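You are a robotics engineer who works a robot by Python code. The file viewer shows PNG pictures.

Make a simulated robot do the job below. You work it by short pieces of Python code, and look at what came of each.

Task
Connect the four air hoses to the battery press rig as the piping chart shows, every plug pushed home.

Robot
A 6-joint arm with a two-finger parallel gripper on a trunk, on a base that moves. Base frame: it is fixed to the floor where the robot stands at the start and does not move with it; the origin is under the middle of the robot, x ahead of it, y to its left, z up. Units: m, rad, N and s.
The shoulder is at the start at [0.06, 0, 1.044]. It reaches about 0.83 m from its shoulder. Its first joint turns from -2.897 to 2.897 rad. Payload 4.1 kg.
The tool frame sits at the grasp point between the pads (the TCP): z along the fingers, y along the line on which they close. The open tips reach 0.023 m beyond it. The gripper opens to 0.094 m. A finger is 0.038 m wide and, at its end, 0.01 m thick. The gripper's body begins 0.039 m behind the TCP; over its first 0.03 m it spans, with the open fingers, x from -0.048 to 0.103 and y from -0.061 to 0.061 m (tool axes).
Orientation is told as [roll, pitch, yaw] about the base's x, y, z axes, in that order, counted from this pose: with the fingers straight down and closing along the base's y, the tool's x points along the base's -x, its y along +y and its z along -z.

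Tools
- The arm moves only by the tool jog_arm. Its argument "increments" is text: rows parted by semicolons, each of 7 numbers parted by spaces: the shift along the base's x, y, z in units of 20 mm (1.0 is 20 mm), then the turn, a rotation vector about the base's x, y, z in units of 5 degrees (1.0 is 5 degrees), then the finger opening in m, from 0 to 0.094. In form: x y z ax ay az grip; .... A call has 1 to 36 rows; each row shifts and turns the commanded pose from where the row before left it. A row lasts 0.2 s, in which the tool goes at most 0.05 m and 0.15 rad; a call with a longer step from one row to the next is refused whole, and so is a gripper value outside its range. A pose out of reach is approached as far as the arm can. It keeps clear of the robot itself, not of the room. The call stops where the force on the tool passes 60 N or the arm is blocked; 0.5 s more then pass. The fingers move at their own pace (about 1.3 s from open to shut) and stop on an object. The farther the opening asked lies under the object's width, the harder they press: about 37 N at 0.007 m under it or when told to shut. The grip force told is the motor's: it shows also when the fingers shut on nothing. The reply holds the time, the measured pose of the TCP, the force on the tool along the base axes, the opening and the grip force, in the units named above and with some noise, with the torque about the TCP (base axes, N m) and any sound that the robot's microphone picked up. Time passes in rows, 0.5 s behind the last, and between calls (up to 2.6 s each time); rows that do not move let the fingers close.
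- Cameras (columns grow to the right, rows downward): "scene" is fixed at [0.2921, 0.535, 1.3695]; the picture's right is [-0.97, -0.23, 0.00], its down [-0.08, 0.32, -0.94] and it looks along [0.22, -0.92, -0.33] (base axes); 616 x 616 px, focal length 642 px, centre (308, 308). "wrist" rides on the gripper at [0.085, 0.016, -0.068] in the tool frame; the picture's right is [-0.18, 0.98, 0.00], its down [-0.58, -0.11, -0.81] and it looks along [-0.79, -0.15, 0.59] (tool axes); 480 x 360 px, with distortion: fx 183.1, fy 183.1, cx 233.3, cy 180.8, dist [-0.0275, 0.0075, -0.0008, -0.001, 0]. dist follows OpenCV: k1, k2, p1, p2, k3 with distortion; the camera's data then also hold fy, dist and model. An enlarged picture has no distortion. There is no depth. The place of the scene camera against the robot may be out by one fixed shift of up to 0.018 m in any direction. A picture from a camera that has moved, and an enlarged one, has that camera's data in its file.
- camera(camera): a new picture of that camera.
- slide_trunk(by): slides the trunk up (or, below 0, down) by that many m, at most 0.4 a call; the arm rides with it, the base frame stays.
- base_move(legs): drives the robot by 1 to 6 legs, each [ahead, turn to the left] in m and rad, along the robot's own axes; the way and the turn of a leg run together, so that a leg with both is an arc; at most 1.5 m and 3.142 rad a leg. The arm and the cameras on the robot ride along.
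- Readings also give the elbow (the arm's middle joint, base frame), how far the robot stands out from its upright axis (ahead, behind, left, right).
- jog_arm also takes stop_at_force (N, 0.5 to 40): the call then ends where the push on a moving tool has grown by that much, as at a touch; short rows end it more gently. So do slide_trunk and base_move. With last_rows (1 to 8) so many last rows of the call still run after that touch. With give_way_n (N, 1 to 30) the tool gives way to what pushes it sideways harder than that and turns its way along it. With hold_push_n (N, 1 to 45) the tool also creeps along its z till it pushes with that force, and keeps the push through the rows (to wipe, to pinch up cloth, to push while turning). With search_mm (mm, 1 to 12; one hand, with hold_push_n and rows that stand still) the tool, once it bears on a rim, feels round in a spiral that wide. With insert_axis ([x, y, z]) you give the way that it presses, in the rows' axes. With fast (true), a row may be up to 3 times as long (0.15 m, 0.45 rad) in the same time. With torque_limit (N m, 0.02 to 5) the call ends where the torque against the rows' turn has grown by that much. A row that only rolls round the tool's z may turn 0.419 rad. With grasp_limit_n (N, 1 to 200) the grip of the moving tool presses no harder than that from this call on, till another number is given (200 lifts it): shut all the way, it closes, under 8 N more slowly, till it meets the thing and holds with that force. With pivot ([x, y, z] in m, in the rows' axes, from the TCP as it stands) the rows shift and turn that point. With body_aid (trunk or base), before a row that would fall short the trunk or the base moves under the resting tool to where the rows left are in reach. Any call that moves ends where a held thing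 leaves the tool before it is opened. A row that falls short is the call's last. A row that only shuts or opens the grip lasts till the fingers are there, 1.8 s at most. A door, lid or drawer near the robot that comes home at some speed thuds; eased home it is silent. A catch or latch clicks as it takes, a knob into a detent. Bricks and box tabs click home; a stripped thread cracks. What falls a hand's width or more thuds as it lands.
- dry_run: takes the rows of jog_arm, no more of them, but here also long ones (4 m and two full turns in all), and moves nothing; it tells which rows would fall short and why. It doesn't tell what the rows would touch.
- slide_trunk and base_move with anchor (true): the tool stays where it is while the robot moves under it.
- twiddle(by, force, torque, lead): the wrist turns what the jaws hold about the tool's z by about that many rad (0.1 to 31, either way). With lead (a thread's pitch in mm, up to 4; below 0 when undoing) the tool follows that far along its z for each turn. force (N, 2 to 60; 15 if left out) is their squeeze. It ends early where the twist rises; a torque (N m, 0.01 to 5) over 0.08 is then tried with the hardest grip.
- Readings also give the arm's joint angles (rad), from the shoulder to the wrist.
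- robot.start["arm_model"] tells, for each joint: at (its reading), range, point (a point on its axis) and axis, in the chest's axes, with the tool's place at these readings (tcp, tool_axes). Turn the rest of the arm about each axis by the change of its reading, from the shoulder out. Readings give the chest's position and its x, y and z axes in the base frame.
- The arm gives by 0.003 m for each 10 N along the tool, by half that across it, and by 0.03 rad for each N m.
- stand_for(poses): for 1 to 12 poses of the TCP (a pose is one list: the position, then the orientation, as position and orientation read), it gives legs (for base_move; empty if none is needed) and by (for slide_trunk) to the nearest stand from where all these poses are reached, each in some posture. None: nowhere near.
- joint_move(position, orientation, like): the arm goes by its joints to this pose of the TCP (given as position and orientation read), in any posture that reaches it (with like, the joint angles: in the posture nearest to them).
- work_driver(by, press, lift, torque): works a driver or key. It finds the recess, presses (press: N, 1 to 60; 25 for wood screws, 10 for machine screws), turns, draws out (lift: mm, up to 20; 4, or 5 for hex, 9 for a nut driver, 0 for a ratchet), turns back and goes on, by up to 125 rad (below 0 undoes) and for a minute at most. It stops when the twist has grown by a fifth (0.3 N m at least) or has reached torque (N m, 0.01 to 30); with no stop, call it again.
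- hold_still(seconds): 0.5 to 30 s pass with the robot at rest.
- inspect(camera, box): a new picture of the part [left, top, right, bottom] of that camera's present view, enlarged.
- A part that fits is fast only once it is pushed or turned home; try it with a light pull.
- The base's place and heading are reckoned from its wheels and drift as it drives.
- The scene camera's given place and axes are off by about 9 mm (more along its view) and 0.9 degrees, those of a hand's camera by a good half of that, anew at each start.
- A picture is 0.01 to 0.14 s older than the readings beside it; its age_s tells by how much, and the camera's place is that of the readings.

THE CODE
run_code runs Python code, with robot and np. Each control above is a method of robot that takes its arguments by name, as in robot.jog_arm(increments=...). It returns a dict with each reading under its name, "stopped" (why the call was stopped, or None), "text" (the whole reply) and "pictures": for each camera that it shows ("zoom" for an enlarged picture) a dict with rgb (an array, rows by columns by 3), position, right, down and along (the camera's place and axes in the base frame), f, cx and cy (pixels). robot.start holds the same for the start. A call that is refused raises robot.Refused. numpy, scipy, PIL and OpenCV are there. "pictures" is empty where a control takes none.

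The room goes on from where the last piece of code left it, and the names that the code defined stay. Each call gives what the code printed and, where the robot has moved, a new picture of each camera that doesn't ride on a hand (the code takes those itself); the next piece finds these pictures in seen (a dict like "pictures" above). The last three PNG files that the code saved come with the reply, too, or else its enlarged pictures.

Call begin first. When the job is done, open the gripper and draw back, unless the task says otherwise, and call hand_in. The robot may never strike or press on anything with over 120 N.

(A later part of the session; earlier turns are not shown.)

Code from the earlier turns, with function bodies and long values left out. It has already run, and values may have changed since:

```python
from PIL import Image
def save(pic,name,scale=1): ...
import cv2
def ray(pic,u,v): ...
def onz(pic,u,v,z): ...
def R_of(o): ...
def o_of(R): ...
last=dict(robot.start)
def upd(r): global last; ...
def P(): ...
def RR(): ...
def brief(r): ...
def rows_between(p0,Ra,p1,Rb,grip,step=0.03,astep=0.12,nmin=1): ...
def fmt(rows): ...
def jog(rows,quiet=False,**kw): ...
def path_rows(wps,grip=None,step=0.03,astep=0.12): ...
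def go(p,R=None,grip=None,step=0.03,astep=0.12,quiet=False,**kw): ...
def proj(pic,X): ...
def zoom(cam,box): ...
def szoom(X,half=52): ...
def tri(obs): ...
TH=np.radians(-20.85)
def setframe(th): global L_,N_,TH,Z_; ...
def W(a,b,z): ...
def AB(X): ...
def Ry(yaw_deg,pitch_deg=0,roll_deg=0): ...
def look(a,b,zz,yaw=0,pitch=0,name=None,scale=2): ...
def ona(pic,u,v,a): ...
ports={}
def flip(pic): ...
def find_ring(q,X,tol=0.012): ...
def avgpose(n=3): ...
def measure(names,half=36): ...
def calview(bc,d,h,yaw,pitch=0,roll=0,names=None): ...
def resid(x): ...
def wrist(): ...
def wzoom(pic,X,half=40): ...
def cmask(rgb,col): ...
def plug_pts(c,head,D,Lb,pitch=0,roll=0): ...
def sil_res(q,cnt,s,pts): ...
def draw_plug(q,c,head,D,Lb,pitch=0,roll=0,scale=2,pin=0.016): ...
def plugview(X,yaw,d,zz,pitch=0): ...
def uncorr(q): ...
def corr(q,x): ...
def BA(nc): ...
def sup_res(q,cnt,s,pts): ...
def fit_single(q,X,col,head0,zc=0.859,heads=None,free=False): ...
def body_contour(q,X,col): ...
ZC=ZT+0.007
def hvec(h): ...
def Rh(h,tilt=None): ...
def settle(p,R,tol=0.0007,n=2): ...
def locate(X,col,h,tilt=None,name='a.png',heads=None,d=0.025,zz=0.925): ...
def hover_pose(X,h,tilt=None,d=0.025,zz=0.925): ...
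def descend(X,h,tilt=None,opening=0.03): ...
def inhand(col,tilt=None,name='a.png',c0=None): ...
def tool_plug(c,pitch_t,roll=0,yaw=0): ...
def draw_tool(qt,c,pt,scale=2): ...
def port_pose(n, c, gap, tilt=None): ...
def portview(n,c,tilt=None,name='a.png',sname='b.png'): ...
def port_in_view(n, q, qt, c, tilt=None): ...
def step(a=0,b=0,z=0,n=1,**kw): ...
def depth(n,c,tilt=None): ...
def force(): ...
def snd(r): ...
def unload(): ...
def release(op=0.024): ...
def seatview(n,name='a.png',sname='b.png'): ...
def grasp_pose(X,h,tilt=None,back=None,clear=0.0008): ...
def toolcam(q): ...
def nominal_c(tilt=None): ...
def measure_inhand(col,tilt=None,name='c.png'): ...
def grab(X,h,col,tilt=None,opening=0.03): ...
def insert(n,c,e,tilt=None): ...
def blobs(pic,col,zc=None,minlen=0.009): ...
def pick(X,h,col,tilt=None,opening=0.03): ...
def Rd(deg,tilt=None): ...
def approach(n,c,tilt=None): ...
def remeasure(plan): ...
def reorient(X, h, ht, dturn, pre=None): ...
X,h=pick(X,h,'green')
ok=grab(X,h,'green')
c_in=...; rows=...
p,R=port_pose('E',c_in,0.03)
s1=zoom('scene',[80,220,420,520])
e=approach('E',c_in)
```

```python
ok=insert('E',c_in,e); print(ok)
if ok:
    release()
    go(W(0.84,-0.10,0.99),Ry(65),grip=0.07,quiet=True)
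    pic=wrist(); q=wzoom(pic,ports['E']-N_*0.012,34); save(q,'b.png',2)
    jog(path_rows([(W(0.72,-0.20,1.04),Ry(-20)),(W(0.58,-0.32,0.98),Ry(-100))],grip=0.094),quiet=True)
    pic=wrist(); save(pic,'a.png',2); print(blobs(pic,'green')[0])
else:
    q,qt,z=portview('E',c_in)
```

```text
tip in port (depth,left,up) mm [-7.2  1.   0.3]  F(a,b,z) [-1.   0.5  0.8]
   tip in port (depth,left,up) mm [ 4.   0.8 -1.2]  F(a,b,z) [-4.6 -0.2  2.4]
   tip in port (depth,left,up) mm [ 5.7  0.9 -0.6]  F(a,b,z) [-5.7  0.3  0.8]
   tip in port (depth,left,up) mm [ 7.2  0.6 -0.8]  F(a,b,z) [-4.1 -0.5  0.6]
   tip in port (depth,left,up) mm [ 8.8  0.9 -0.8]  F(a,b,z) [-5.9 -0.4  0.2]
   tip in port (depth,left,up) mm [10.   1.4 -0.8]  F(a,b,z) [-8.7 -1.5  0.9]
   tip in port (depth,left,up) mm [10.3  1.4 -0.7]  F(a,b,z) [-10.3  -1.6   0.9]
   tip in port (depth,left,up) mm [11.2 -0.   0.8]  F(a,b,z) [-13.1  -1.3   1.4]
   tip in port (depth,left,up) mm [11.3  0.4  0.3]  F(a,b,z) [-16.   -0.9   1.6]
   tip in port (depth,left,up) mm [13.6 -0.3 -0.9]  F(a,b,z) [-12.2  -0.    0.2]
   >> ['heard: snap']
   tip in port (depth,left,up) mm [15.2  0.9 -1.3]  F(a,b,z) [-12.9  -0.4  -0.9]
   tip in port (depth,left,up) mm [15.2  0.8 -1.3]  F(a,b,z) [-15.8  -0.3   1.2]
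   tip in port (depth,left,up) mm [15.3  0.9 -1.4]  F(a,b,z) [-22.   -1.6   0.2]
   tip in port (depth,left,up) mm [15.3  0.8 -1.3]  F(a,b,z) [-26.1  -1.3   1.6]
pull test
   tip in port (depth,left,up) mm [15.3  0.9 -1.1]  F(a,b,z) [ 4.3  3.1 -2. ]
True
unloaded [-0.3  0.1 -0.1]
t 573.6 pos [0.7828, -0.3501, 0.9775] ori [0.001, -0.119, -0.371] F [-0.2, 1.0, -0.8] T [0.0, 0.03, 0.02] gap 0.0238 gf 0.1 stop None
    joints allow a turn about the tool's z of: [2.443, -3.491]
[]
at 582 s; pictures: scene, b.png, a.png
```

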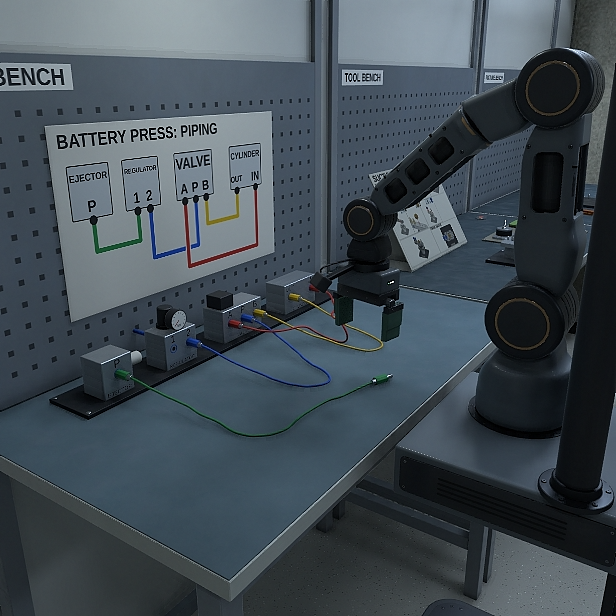

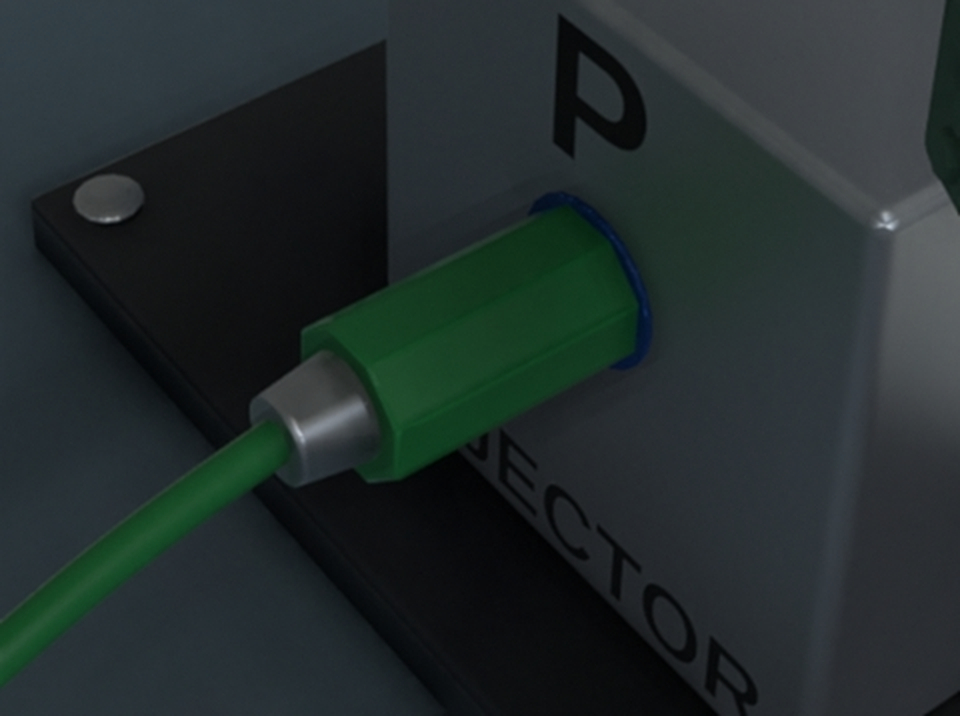

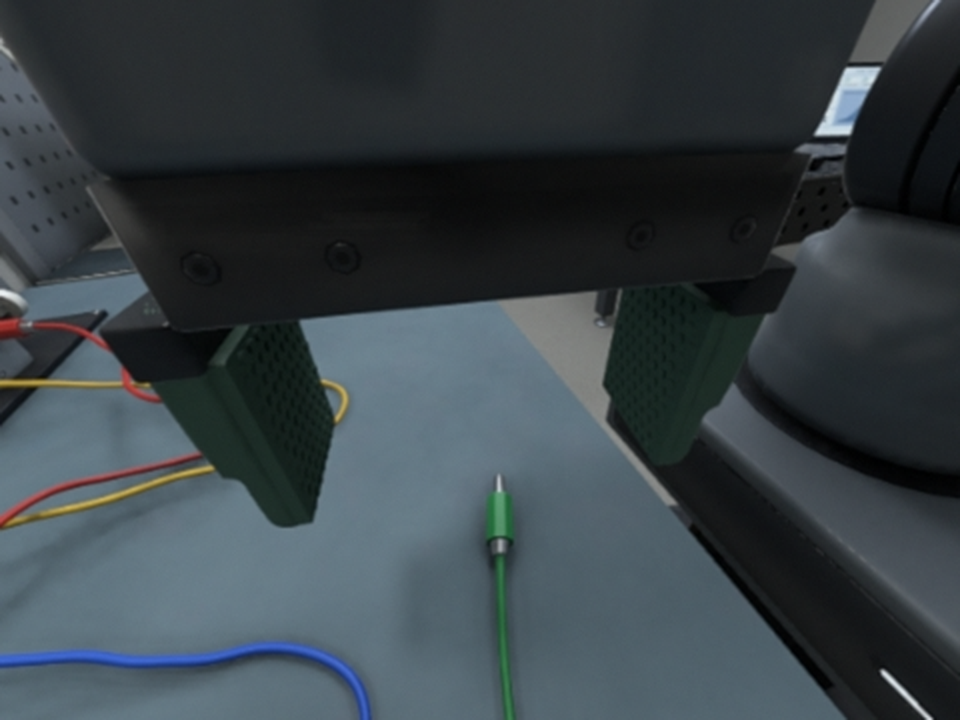

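```python
X=onz(pic,250,258,ZC); d=onz(pic,250,240,ZC)-onz(pic,250,275,ZC); h=np.arctan2(d[1],d[0]); print(AB(X),np.degrees(h-TH))
X,h=pick(X,h,'green')
ok=grab(X,h,'green')
if ok:
    go(P()+[0,0,0.05],step=0.015,quiet=True)
    c_in=measure_inhand('green')
    p,R=port_pose('R1',c_in,0.03)
    jog(path_rows([(W(0.62,-0.32,1.0),Rd(-85)),(W(0.73,-0.24,1.05),Rd(-35)),(W(0.80,-0.175,1.0),Rd(0)),(W(0.82,-0.173,0.935),Rd(0)),(p,R)],step=0.016,astep=0.08))
    s1=zoom('scene',[80,220,420,520]); save(s1,'d.png')
    e=approach('R1',c_in)
```

```text
[ 0.563  -0.3501  0.8577] -111.71806752292791
Traceback (most recent call last):
  File "code59", line 3, in <module>
    X,h=pick(X,h,'green')
        ~~~~^^^^^^^^^^^^^
  File "code37", line 4, in pick
    X2,h2=locate(X,col,h,heads=[-0.3,0,0.3])
          ~~~~~~^^^^^^^^^^^^^^^^^^^^^^^^^^^^
  File "code24", line 15, in locate
    X2,h2,e=fit_single(q,X,col,h,zc=ZC,heads=heads)
            ~~~~~~~~~~^^^^^^^^^^^^^^^^^^^^^^^^^^^^^
  File "code20", line 6, in fit_single
    c=body_contour(q,X,col); X0=onz(q,*c[1],zc)
                                       ~^^^
TypeError: 'NoneType' object is not subscriptable
at 583 s; pictures: scene, 904_zoom.png
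```

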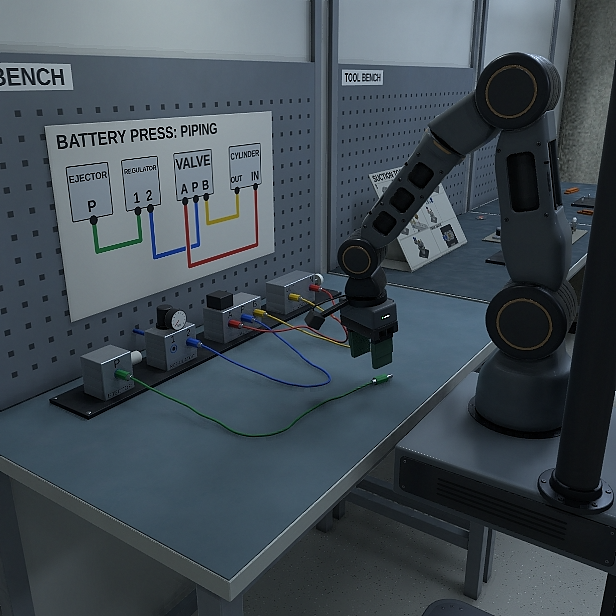

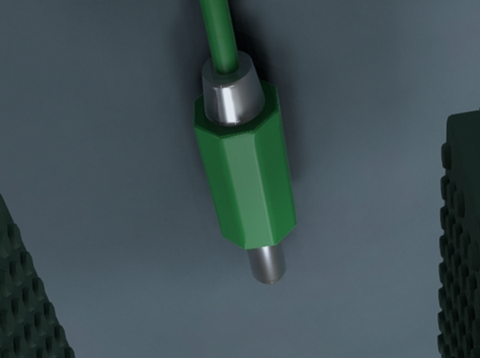

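```python
_cm=cmask
def cmask(rgb,col):
    if col!='green': return _cm(rgb,col)
    hsv=cv2.cvtColor(np.ascontiguousarray(rgb).astype('uint8'),cv2.COLOR_RGB2HSV).astype(float)
    h_,s_,v_=hsv[...,0]*2,hsv[...,1]/255,hsv[...,2]
    return (h_>105)&(h_<160)&(s_>0.22)&(v_>20)
X,h=pick(X,h,'green')
```

```text
plug [ 0.5647 -0.3487  0.8577] heading -111.2 err 0.26
at 584 s; pictures: scene, a.png
```

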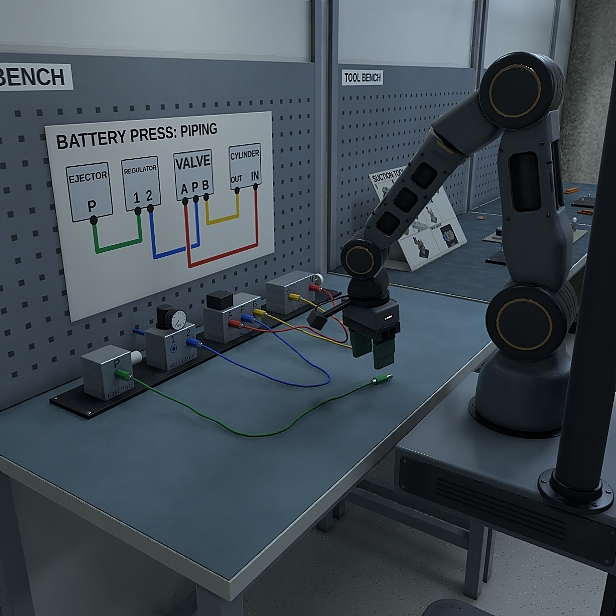

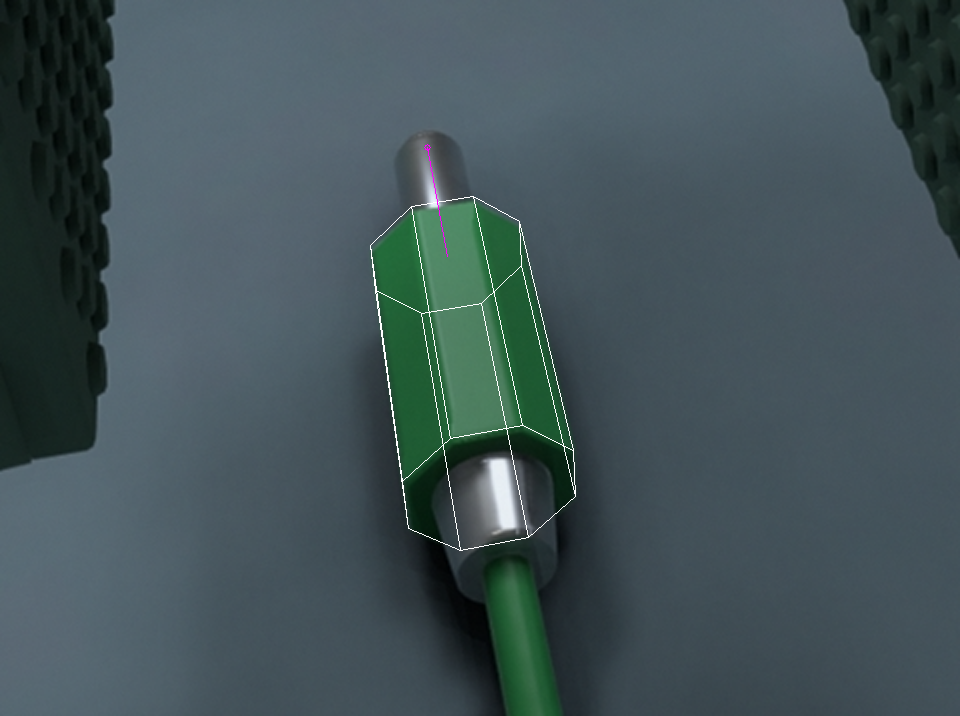

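```python
ok=grab(X,h,'green')
if ok:
    go(P()+[0,0,0.05],step=0.015,quiet=True)
    c_in=measure_inhand('green')
    p,R=port_pose('R1',c_in,0.03)
    jog(path_rows([(W(0.62,-0.32,1.0),Rd(-85)),(W(0.73,-0.24,1.05),Rd(-35)),(W(0.80,-0.175,1.0),Rd(0)),(W(0.82,-0.173,0.935),Rd(0)),(p,R)],step=0.016,astep=0.08))
    s1=zoom('scene',[80,220,420,520]); save(s1,'d.png')
    e=approach('R1',c_in)
```

```text
grasp err (along,left,up) mm [0.4 1.5 0.1]
t 587.0 pos [0.406, -0.5204, 0.8765] ori [0.002, -0.124, -2.31] F [-0.2, 0.1, 0.8] T [0.0, 0.01, -0.02] gap 0.0296 gf 0.0 stop None
    joints allow a turn about the tool's z of: [0.698, -5.236]
  err now [1.2 0.1 0.9]
t 589.1 pos [0.4071, -0.5208, 0.8756] ori [0.002, -0.122, -2.319] F [-0.1, -0.3, 0.1] T [-0.03, -0.01, 0.02] gap 0.0128 gf 37.1 stop None
    mean force: [0.17, 0.24, 0.12] | joints allow a turn about the tool's z of: [0.698, -5.236]
in-hand: edge shift mm 0.6 c [-9.8 -0.7 20.1]
t 597.2 pos [0.7148, -0.466, 0.9165] ori [-0.004, -0.124, -0.371] F [-0.4, -0.5, 0.2] T [0.01, -0.02, 0.05] gap 0.0128 gf 36.7 stop None
    joints allow a turn about the tool's z of: [2.618, -3.316]
ring px 1748 r [6.31 7.51 8.43] shift [ 0.91 -0.17]  port from tip (ahead,left,up) mm [11.51  1.24 -0.44]
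ring px 2089 r [5.33 7.33 8.28] shift [ 0.5  -0.63]  port from tip (ahead,left,up) mm [ 8.95 -0.63 -0.11]
ori [0.003, -0.118, -0.374]
at 599 s; pictures: scene, d.png, a.png, b.png
```

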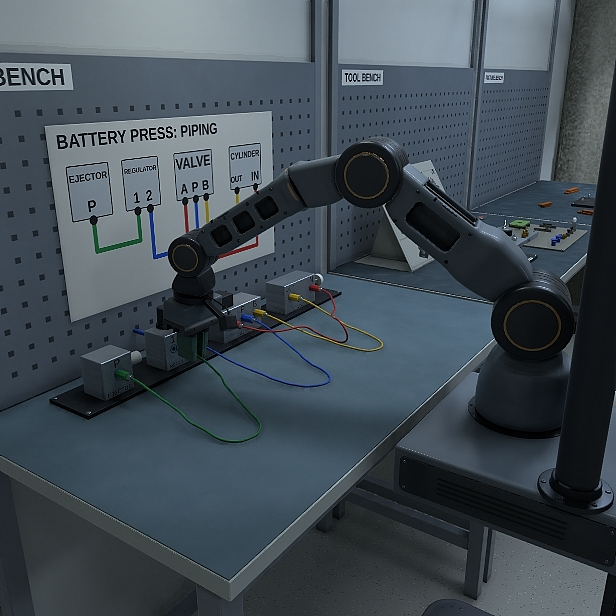

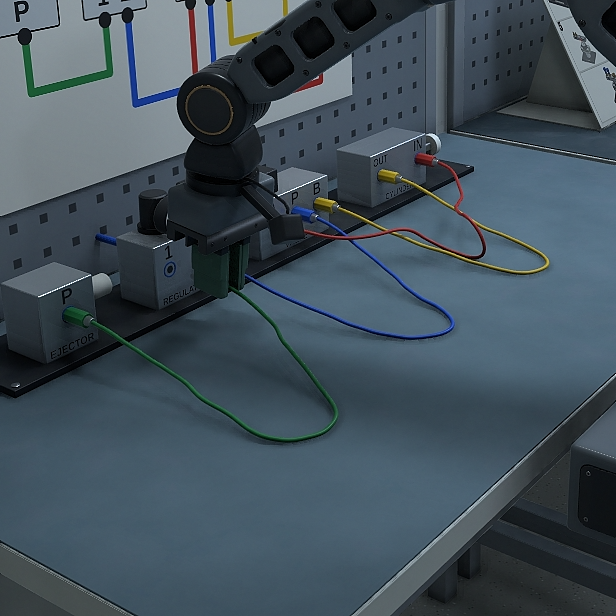

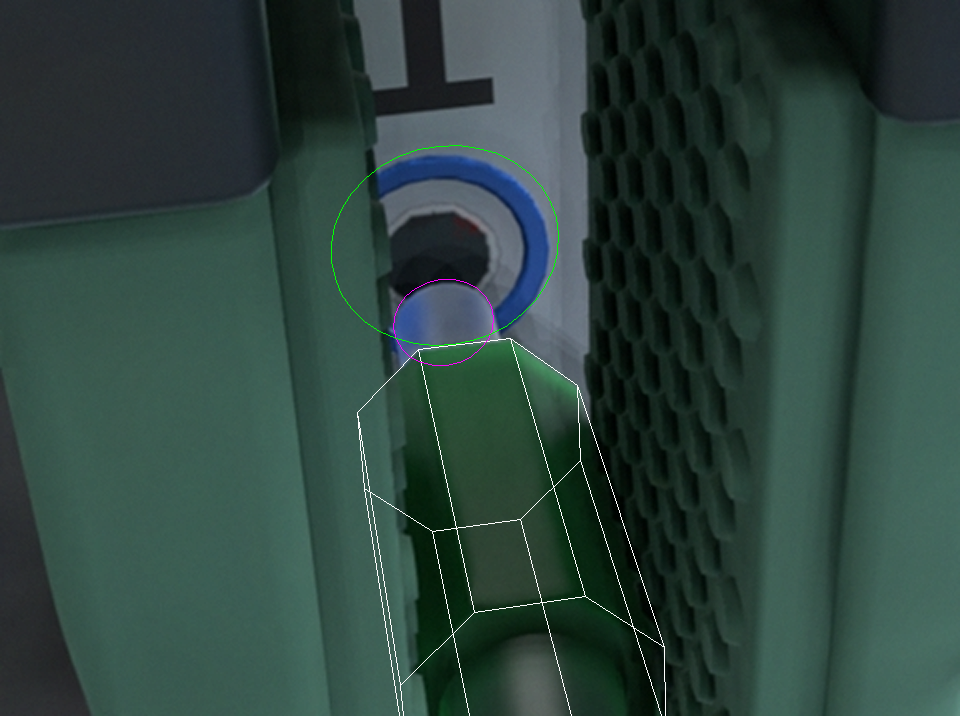

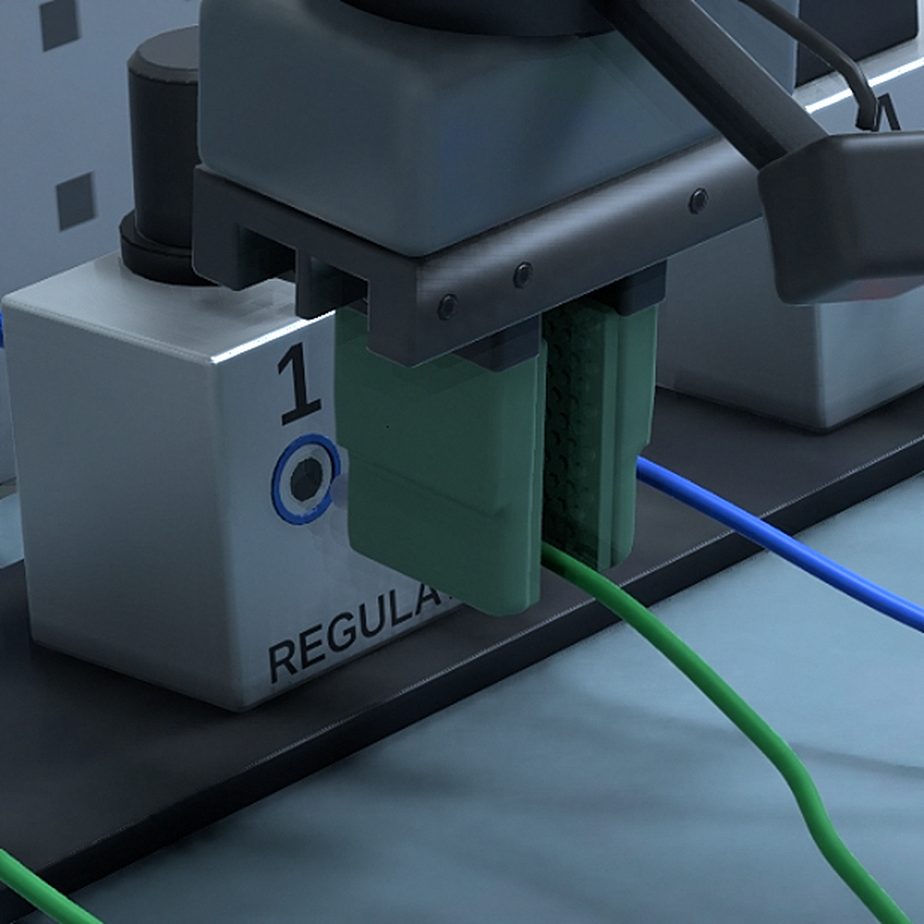

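```python
ok=insert('R1',c_in,e*0.6); print(ok)
if ok:
    release()
    go(W(0.85,-0.13,1.0),Ry(-80),grip=0.08,quiet=True)
    pic=wrist(); q=wzoom(pic,(ports['R1']+ports['R2'])/2-N_*0.012,45); save(q,'a.png',2)
    # the bend in the red hose, from the side
    go(W(0.70,-0.40,1.0),Ry(-60),grip=0.094,quiet=True)
    pic=wrist(); q=wzoom(pic,W(0.76,-0.49,0.875),85); save(q,'b.png',2)
else:
    q,qt,z=portview('R1',c_in)
```

```text
tip in port (depth,left,up) mm [-6.3 -0.1 -0.8]  F(a,b,z) [ 0.2 -0.1 -0.6]
   tip in port (depth,left,up) mm [ 4.5  0.3 -0.8]  F(a,b,z) [-2.8  1.4 -2.2]
   tip in port (depth,left,up) mm [ 5.3  0.7 -0.7]  F(a,b,z) [-4.6  0.  -1.8]
   tip in port (depth,left,up) mm [ 5.9  0.6 -0.8]  F(a,b,z) [-5.8  0.4 -0.4]
   tip in port (depth,left,up) mm [ 8.6  0.7 -0.9]  F(a,b,z) [-3.7  0.3 -0.8]
   tip in port (depth,left,up) mm [ 9.   0.1 -1.3]  F(a,b,z) [-6.  -0.3  0.6]
   tip in port (depth,left,up) mm [10.2  0.6 -0.5]  F(a,b,z) [-10.   -0.6   0.5]
   tip in port (depth,left,up) mm [ 9.8 -1.  -0.8]  F(a,b,z) [-14.    0.1   0.9]
   tip in port (depth,left,up) mm [ 9.9 -1.  -0.7]  F(a,b,z) [-14.6  -0.1   1.3]
   tip in port (depth,left,up) mm [10.7 -0.3  0.4]  F(a,b,z) [-17.8   0.5  -0.5]
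   tip in port (depth,left,up) mm [11.1 -0.3  0.4]  F(a,b,z) [-21.3  -0.8   0.9]
   tip in port (depth,left,up) mm [13.5 -0.1 -0.4]  F(a,b,z) [-22.3  -0.9  -0.3]
   >> ['heard: snap']
   tip in port (depth,left,up) mm [15.7  0.4 -1.5]  F(a,b,z) [-23.4   0.6   0.6]
   tip in port (depth,left,up) mm [16.   0.5  0.6]  F(a,b,z) [-25.4   0.3   0.9]
pull test
   tip in port (depth,left,up) mm [16.   0.5  0.6]  F(a,b,z) [ 3.8  1.1 -2.6]
True
unloaded [0.3 1.4 0. ]
t 625.0 pos [0.7347, -0.4716, 0.9773] ori [0.002, -0.122, -0.373] F [0.0, -0.2, -0.1] T [0.02, 0.05, -0.01] gap 0.0236 gf 0.2 stop None
    joints allow a turn about the tool's z of: [2.618, -3.316]
at 630 s; pictures: scene, a.png, b.png
```

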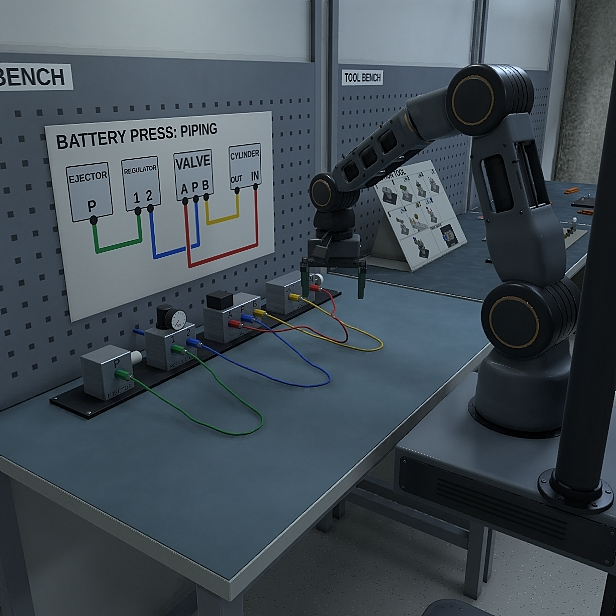

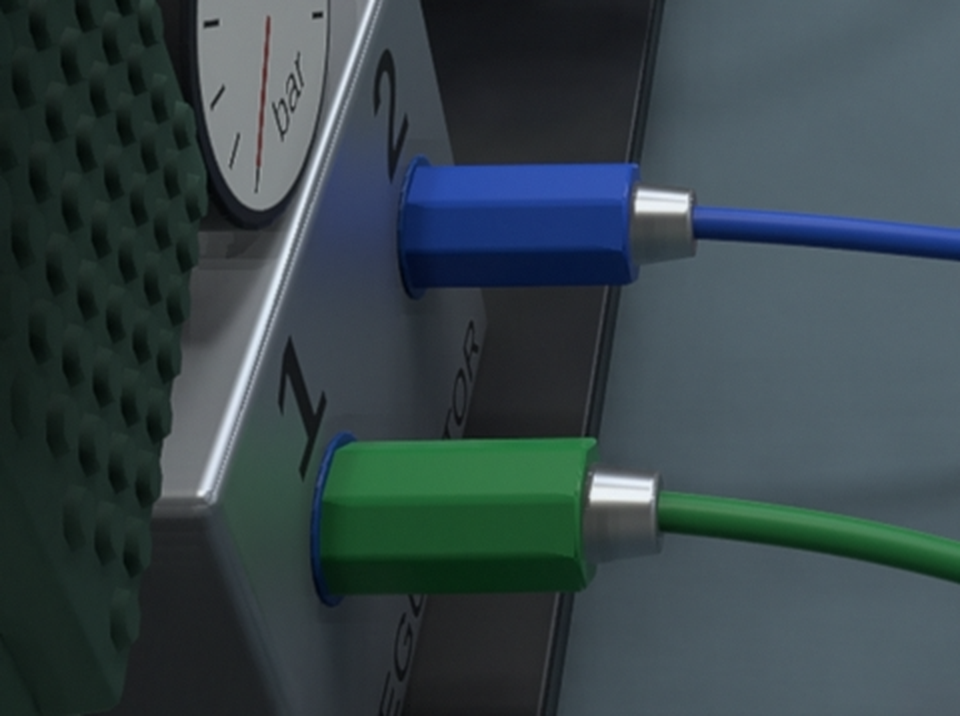

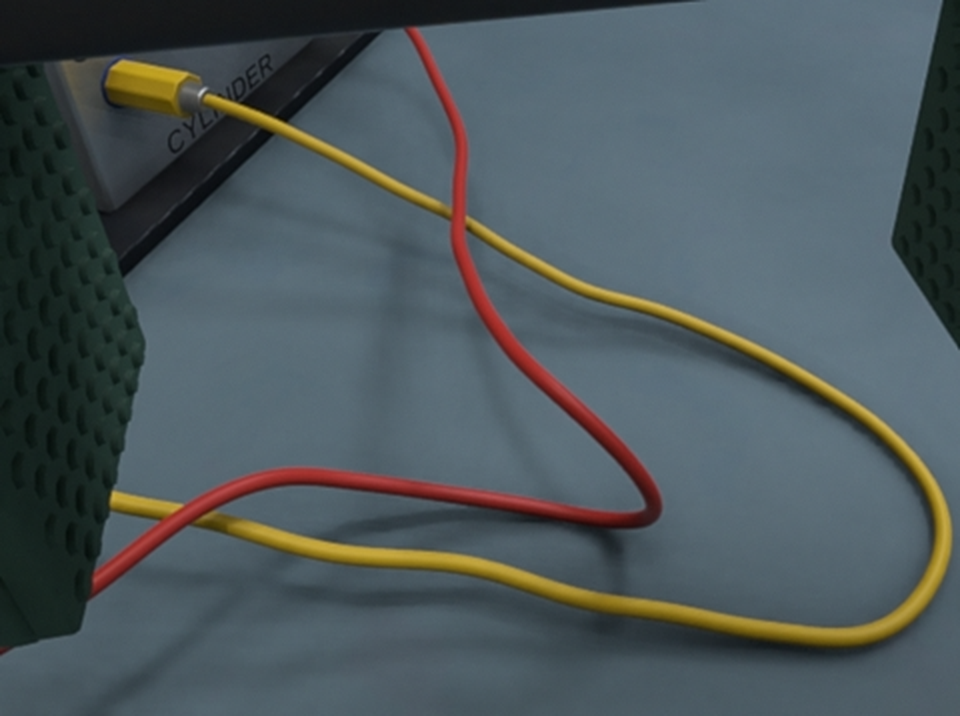

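```python
tiles=[]
def seat_tile(n,yaw):
    x=AB(ports[n]); s=np.sign(yaw)
    tgt=(W(0.885 if n not in('E','IN') else 0.872,x[1]-s*0.02,1.015),Ry(yaw,-12))
    t=robot.dry_run(increments=fmt(path_rows([tgt])))['text']
    if 'every row' not in t: print(n,t); return
    go(*tgt,grip=0.08,quiet=True,stop_at_force=None) if False else go(*tgt,grip=0.08,quiet=True)
    jog([[0,0,0,0,0,0,0.08]],quiet=True)
    pic=wrist(); q=wzoom(pic,ports[n]-N_*0.012,34)
    im=np.clip(q['rgb'][:358].astype(float)*1.4,0,255).astype('uint8').copy()
    cv2.putText(im,n,(8,30),cv2.FONT_HERSHEY_SIMPLEX,1,(255,255,255),2); tiles.append(im)
go(W(0.78,-0.45,1.03),Ry(-85,-12),quiet=True)
for n in ('IN','OUT','B','P','A'): seat_tile(n,-85)
go(W(0.80,-0.28,1.04),Ry(0,-5),quiet=True); go(W(0.82,-0.25,1.04),Ry(85,-12),quiet=True)
for n in ('R2','R1','E'): seat_tile(n,85)
while len(tiles)<8: tiles.append(np.zeros_like(tiles[0]))
Image.fromarray(np.vstack([np.hstack(tiles[:4]),np.hstack(tiles[4:])])).save('a.png')
```

```text
at 649 s; pictures: scene, a.png
```

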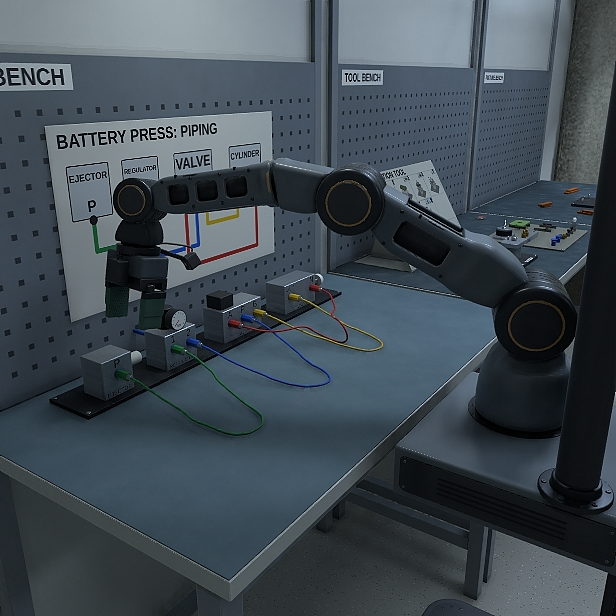

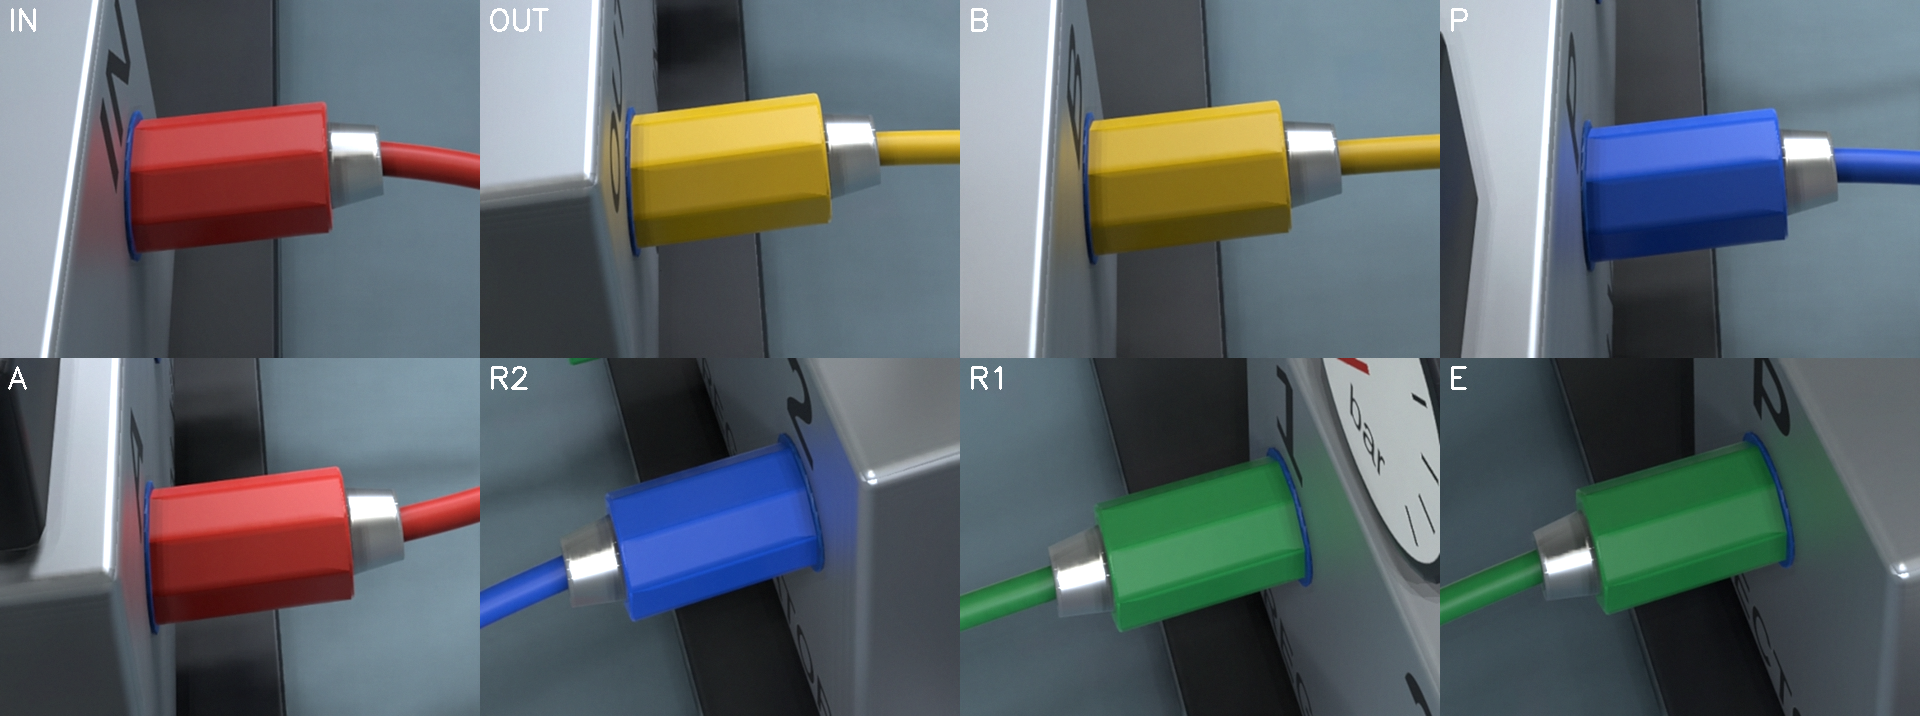

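```python
jog(path_rows([(W(0.76,-0.14,1.10),Ry(50)),(W(0.60,-0.45,1.22),Ry(0))],grip=0.094))
r=upd(robot.hold_still(seconds=2)); brief(r)
z=zoom('scene',[40,100,400,460]); save(z,'a.png',2)
z=zoom('scene',[195,255,345,360]); save(z,'b.png',1.5)
```

```text
t 653.8 pos [0.3938, -0.6373, 1.2194] ori [0.002, -0.002, -0.369] F [-0.5, -0.6, 0.1] T [-0.02, 0.0, 0.02] gap 0.0938 gf 0.0 stop None
    joints allow a turn about the tool's z of: [3.316, -2.618]
t 655.8 pos [0.3939, -0.6373, 1.2193] ori [0.002, 0.0, -0.369] F [-0.2, -0.3, 0.4] T [0.03, -0.01, 0.03] gap 0.0938 gf 0.1 stop None
    mean force: [0.15, 0.14, -0.05]
at 656 s; pictures: scene, a.png, b.png
```

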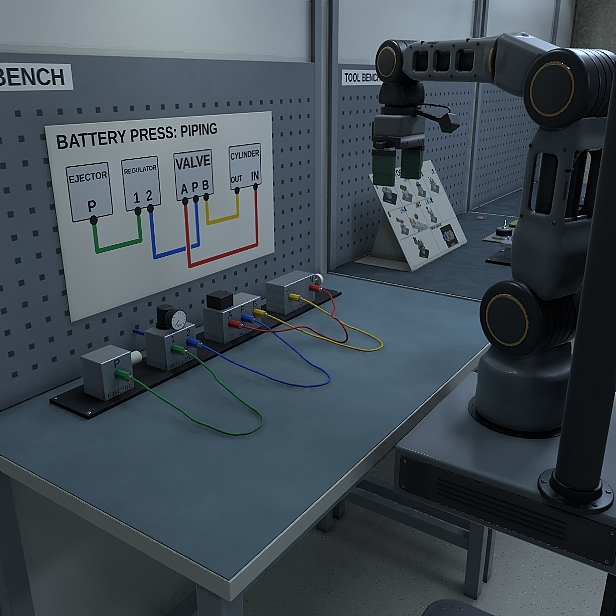

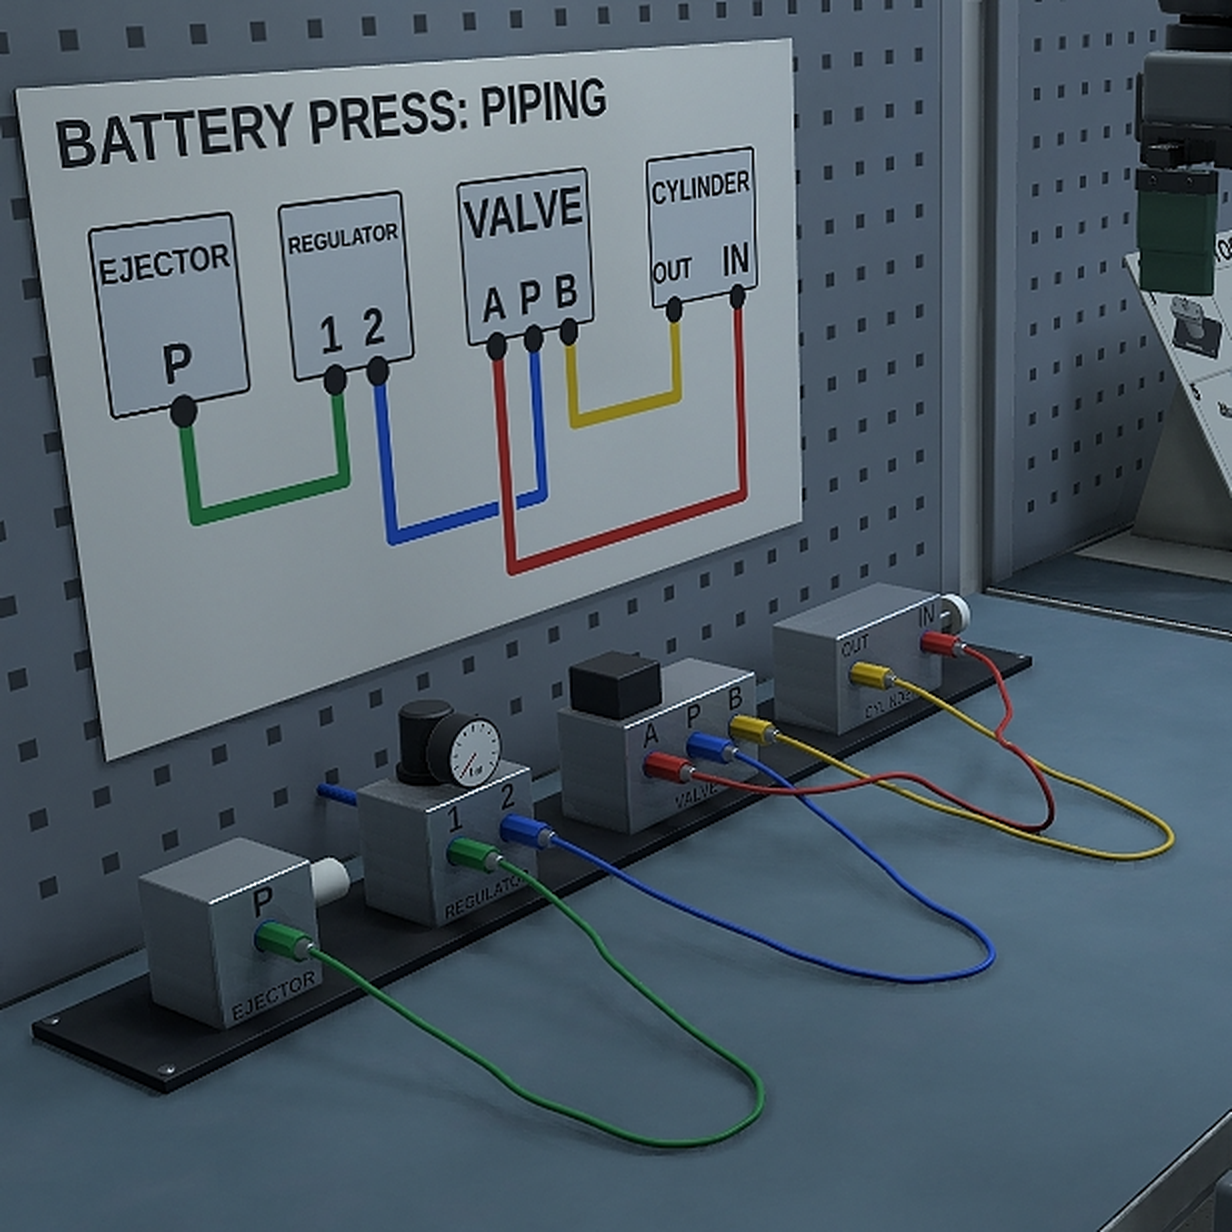

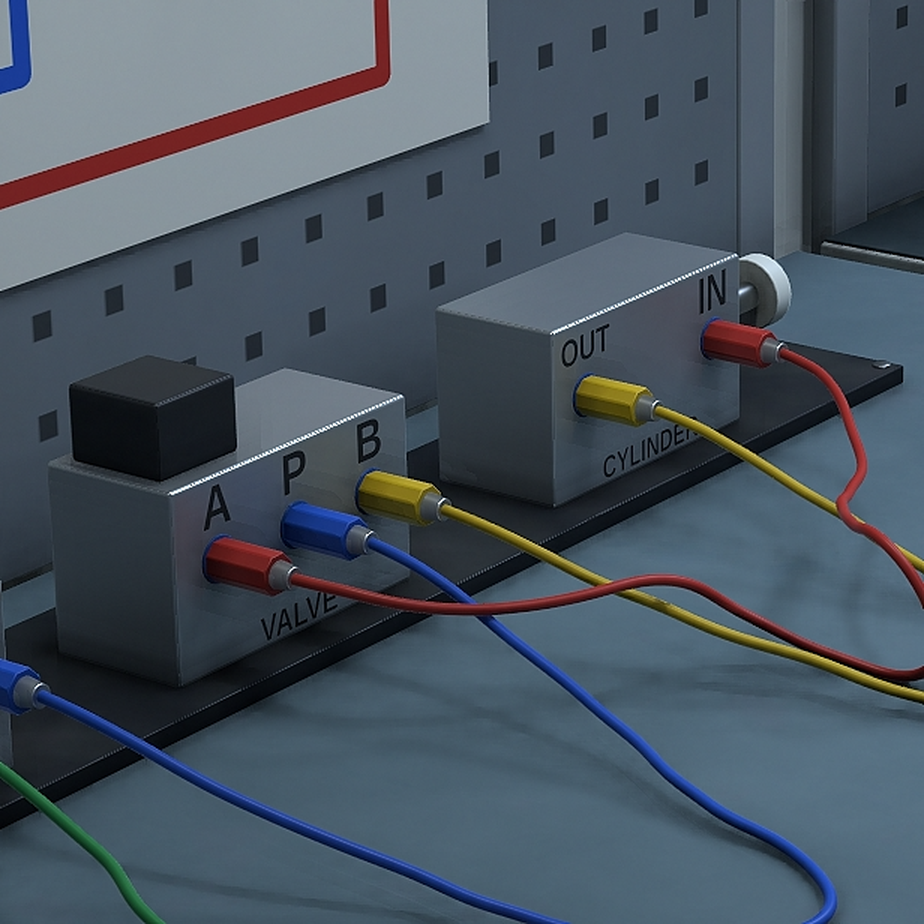

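Request:
hand_in()

```text
Handed in.
```

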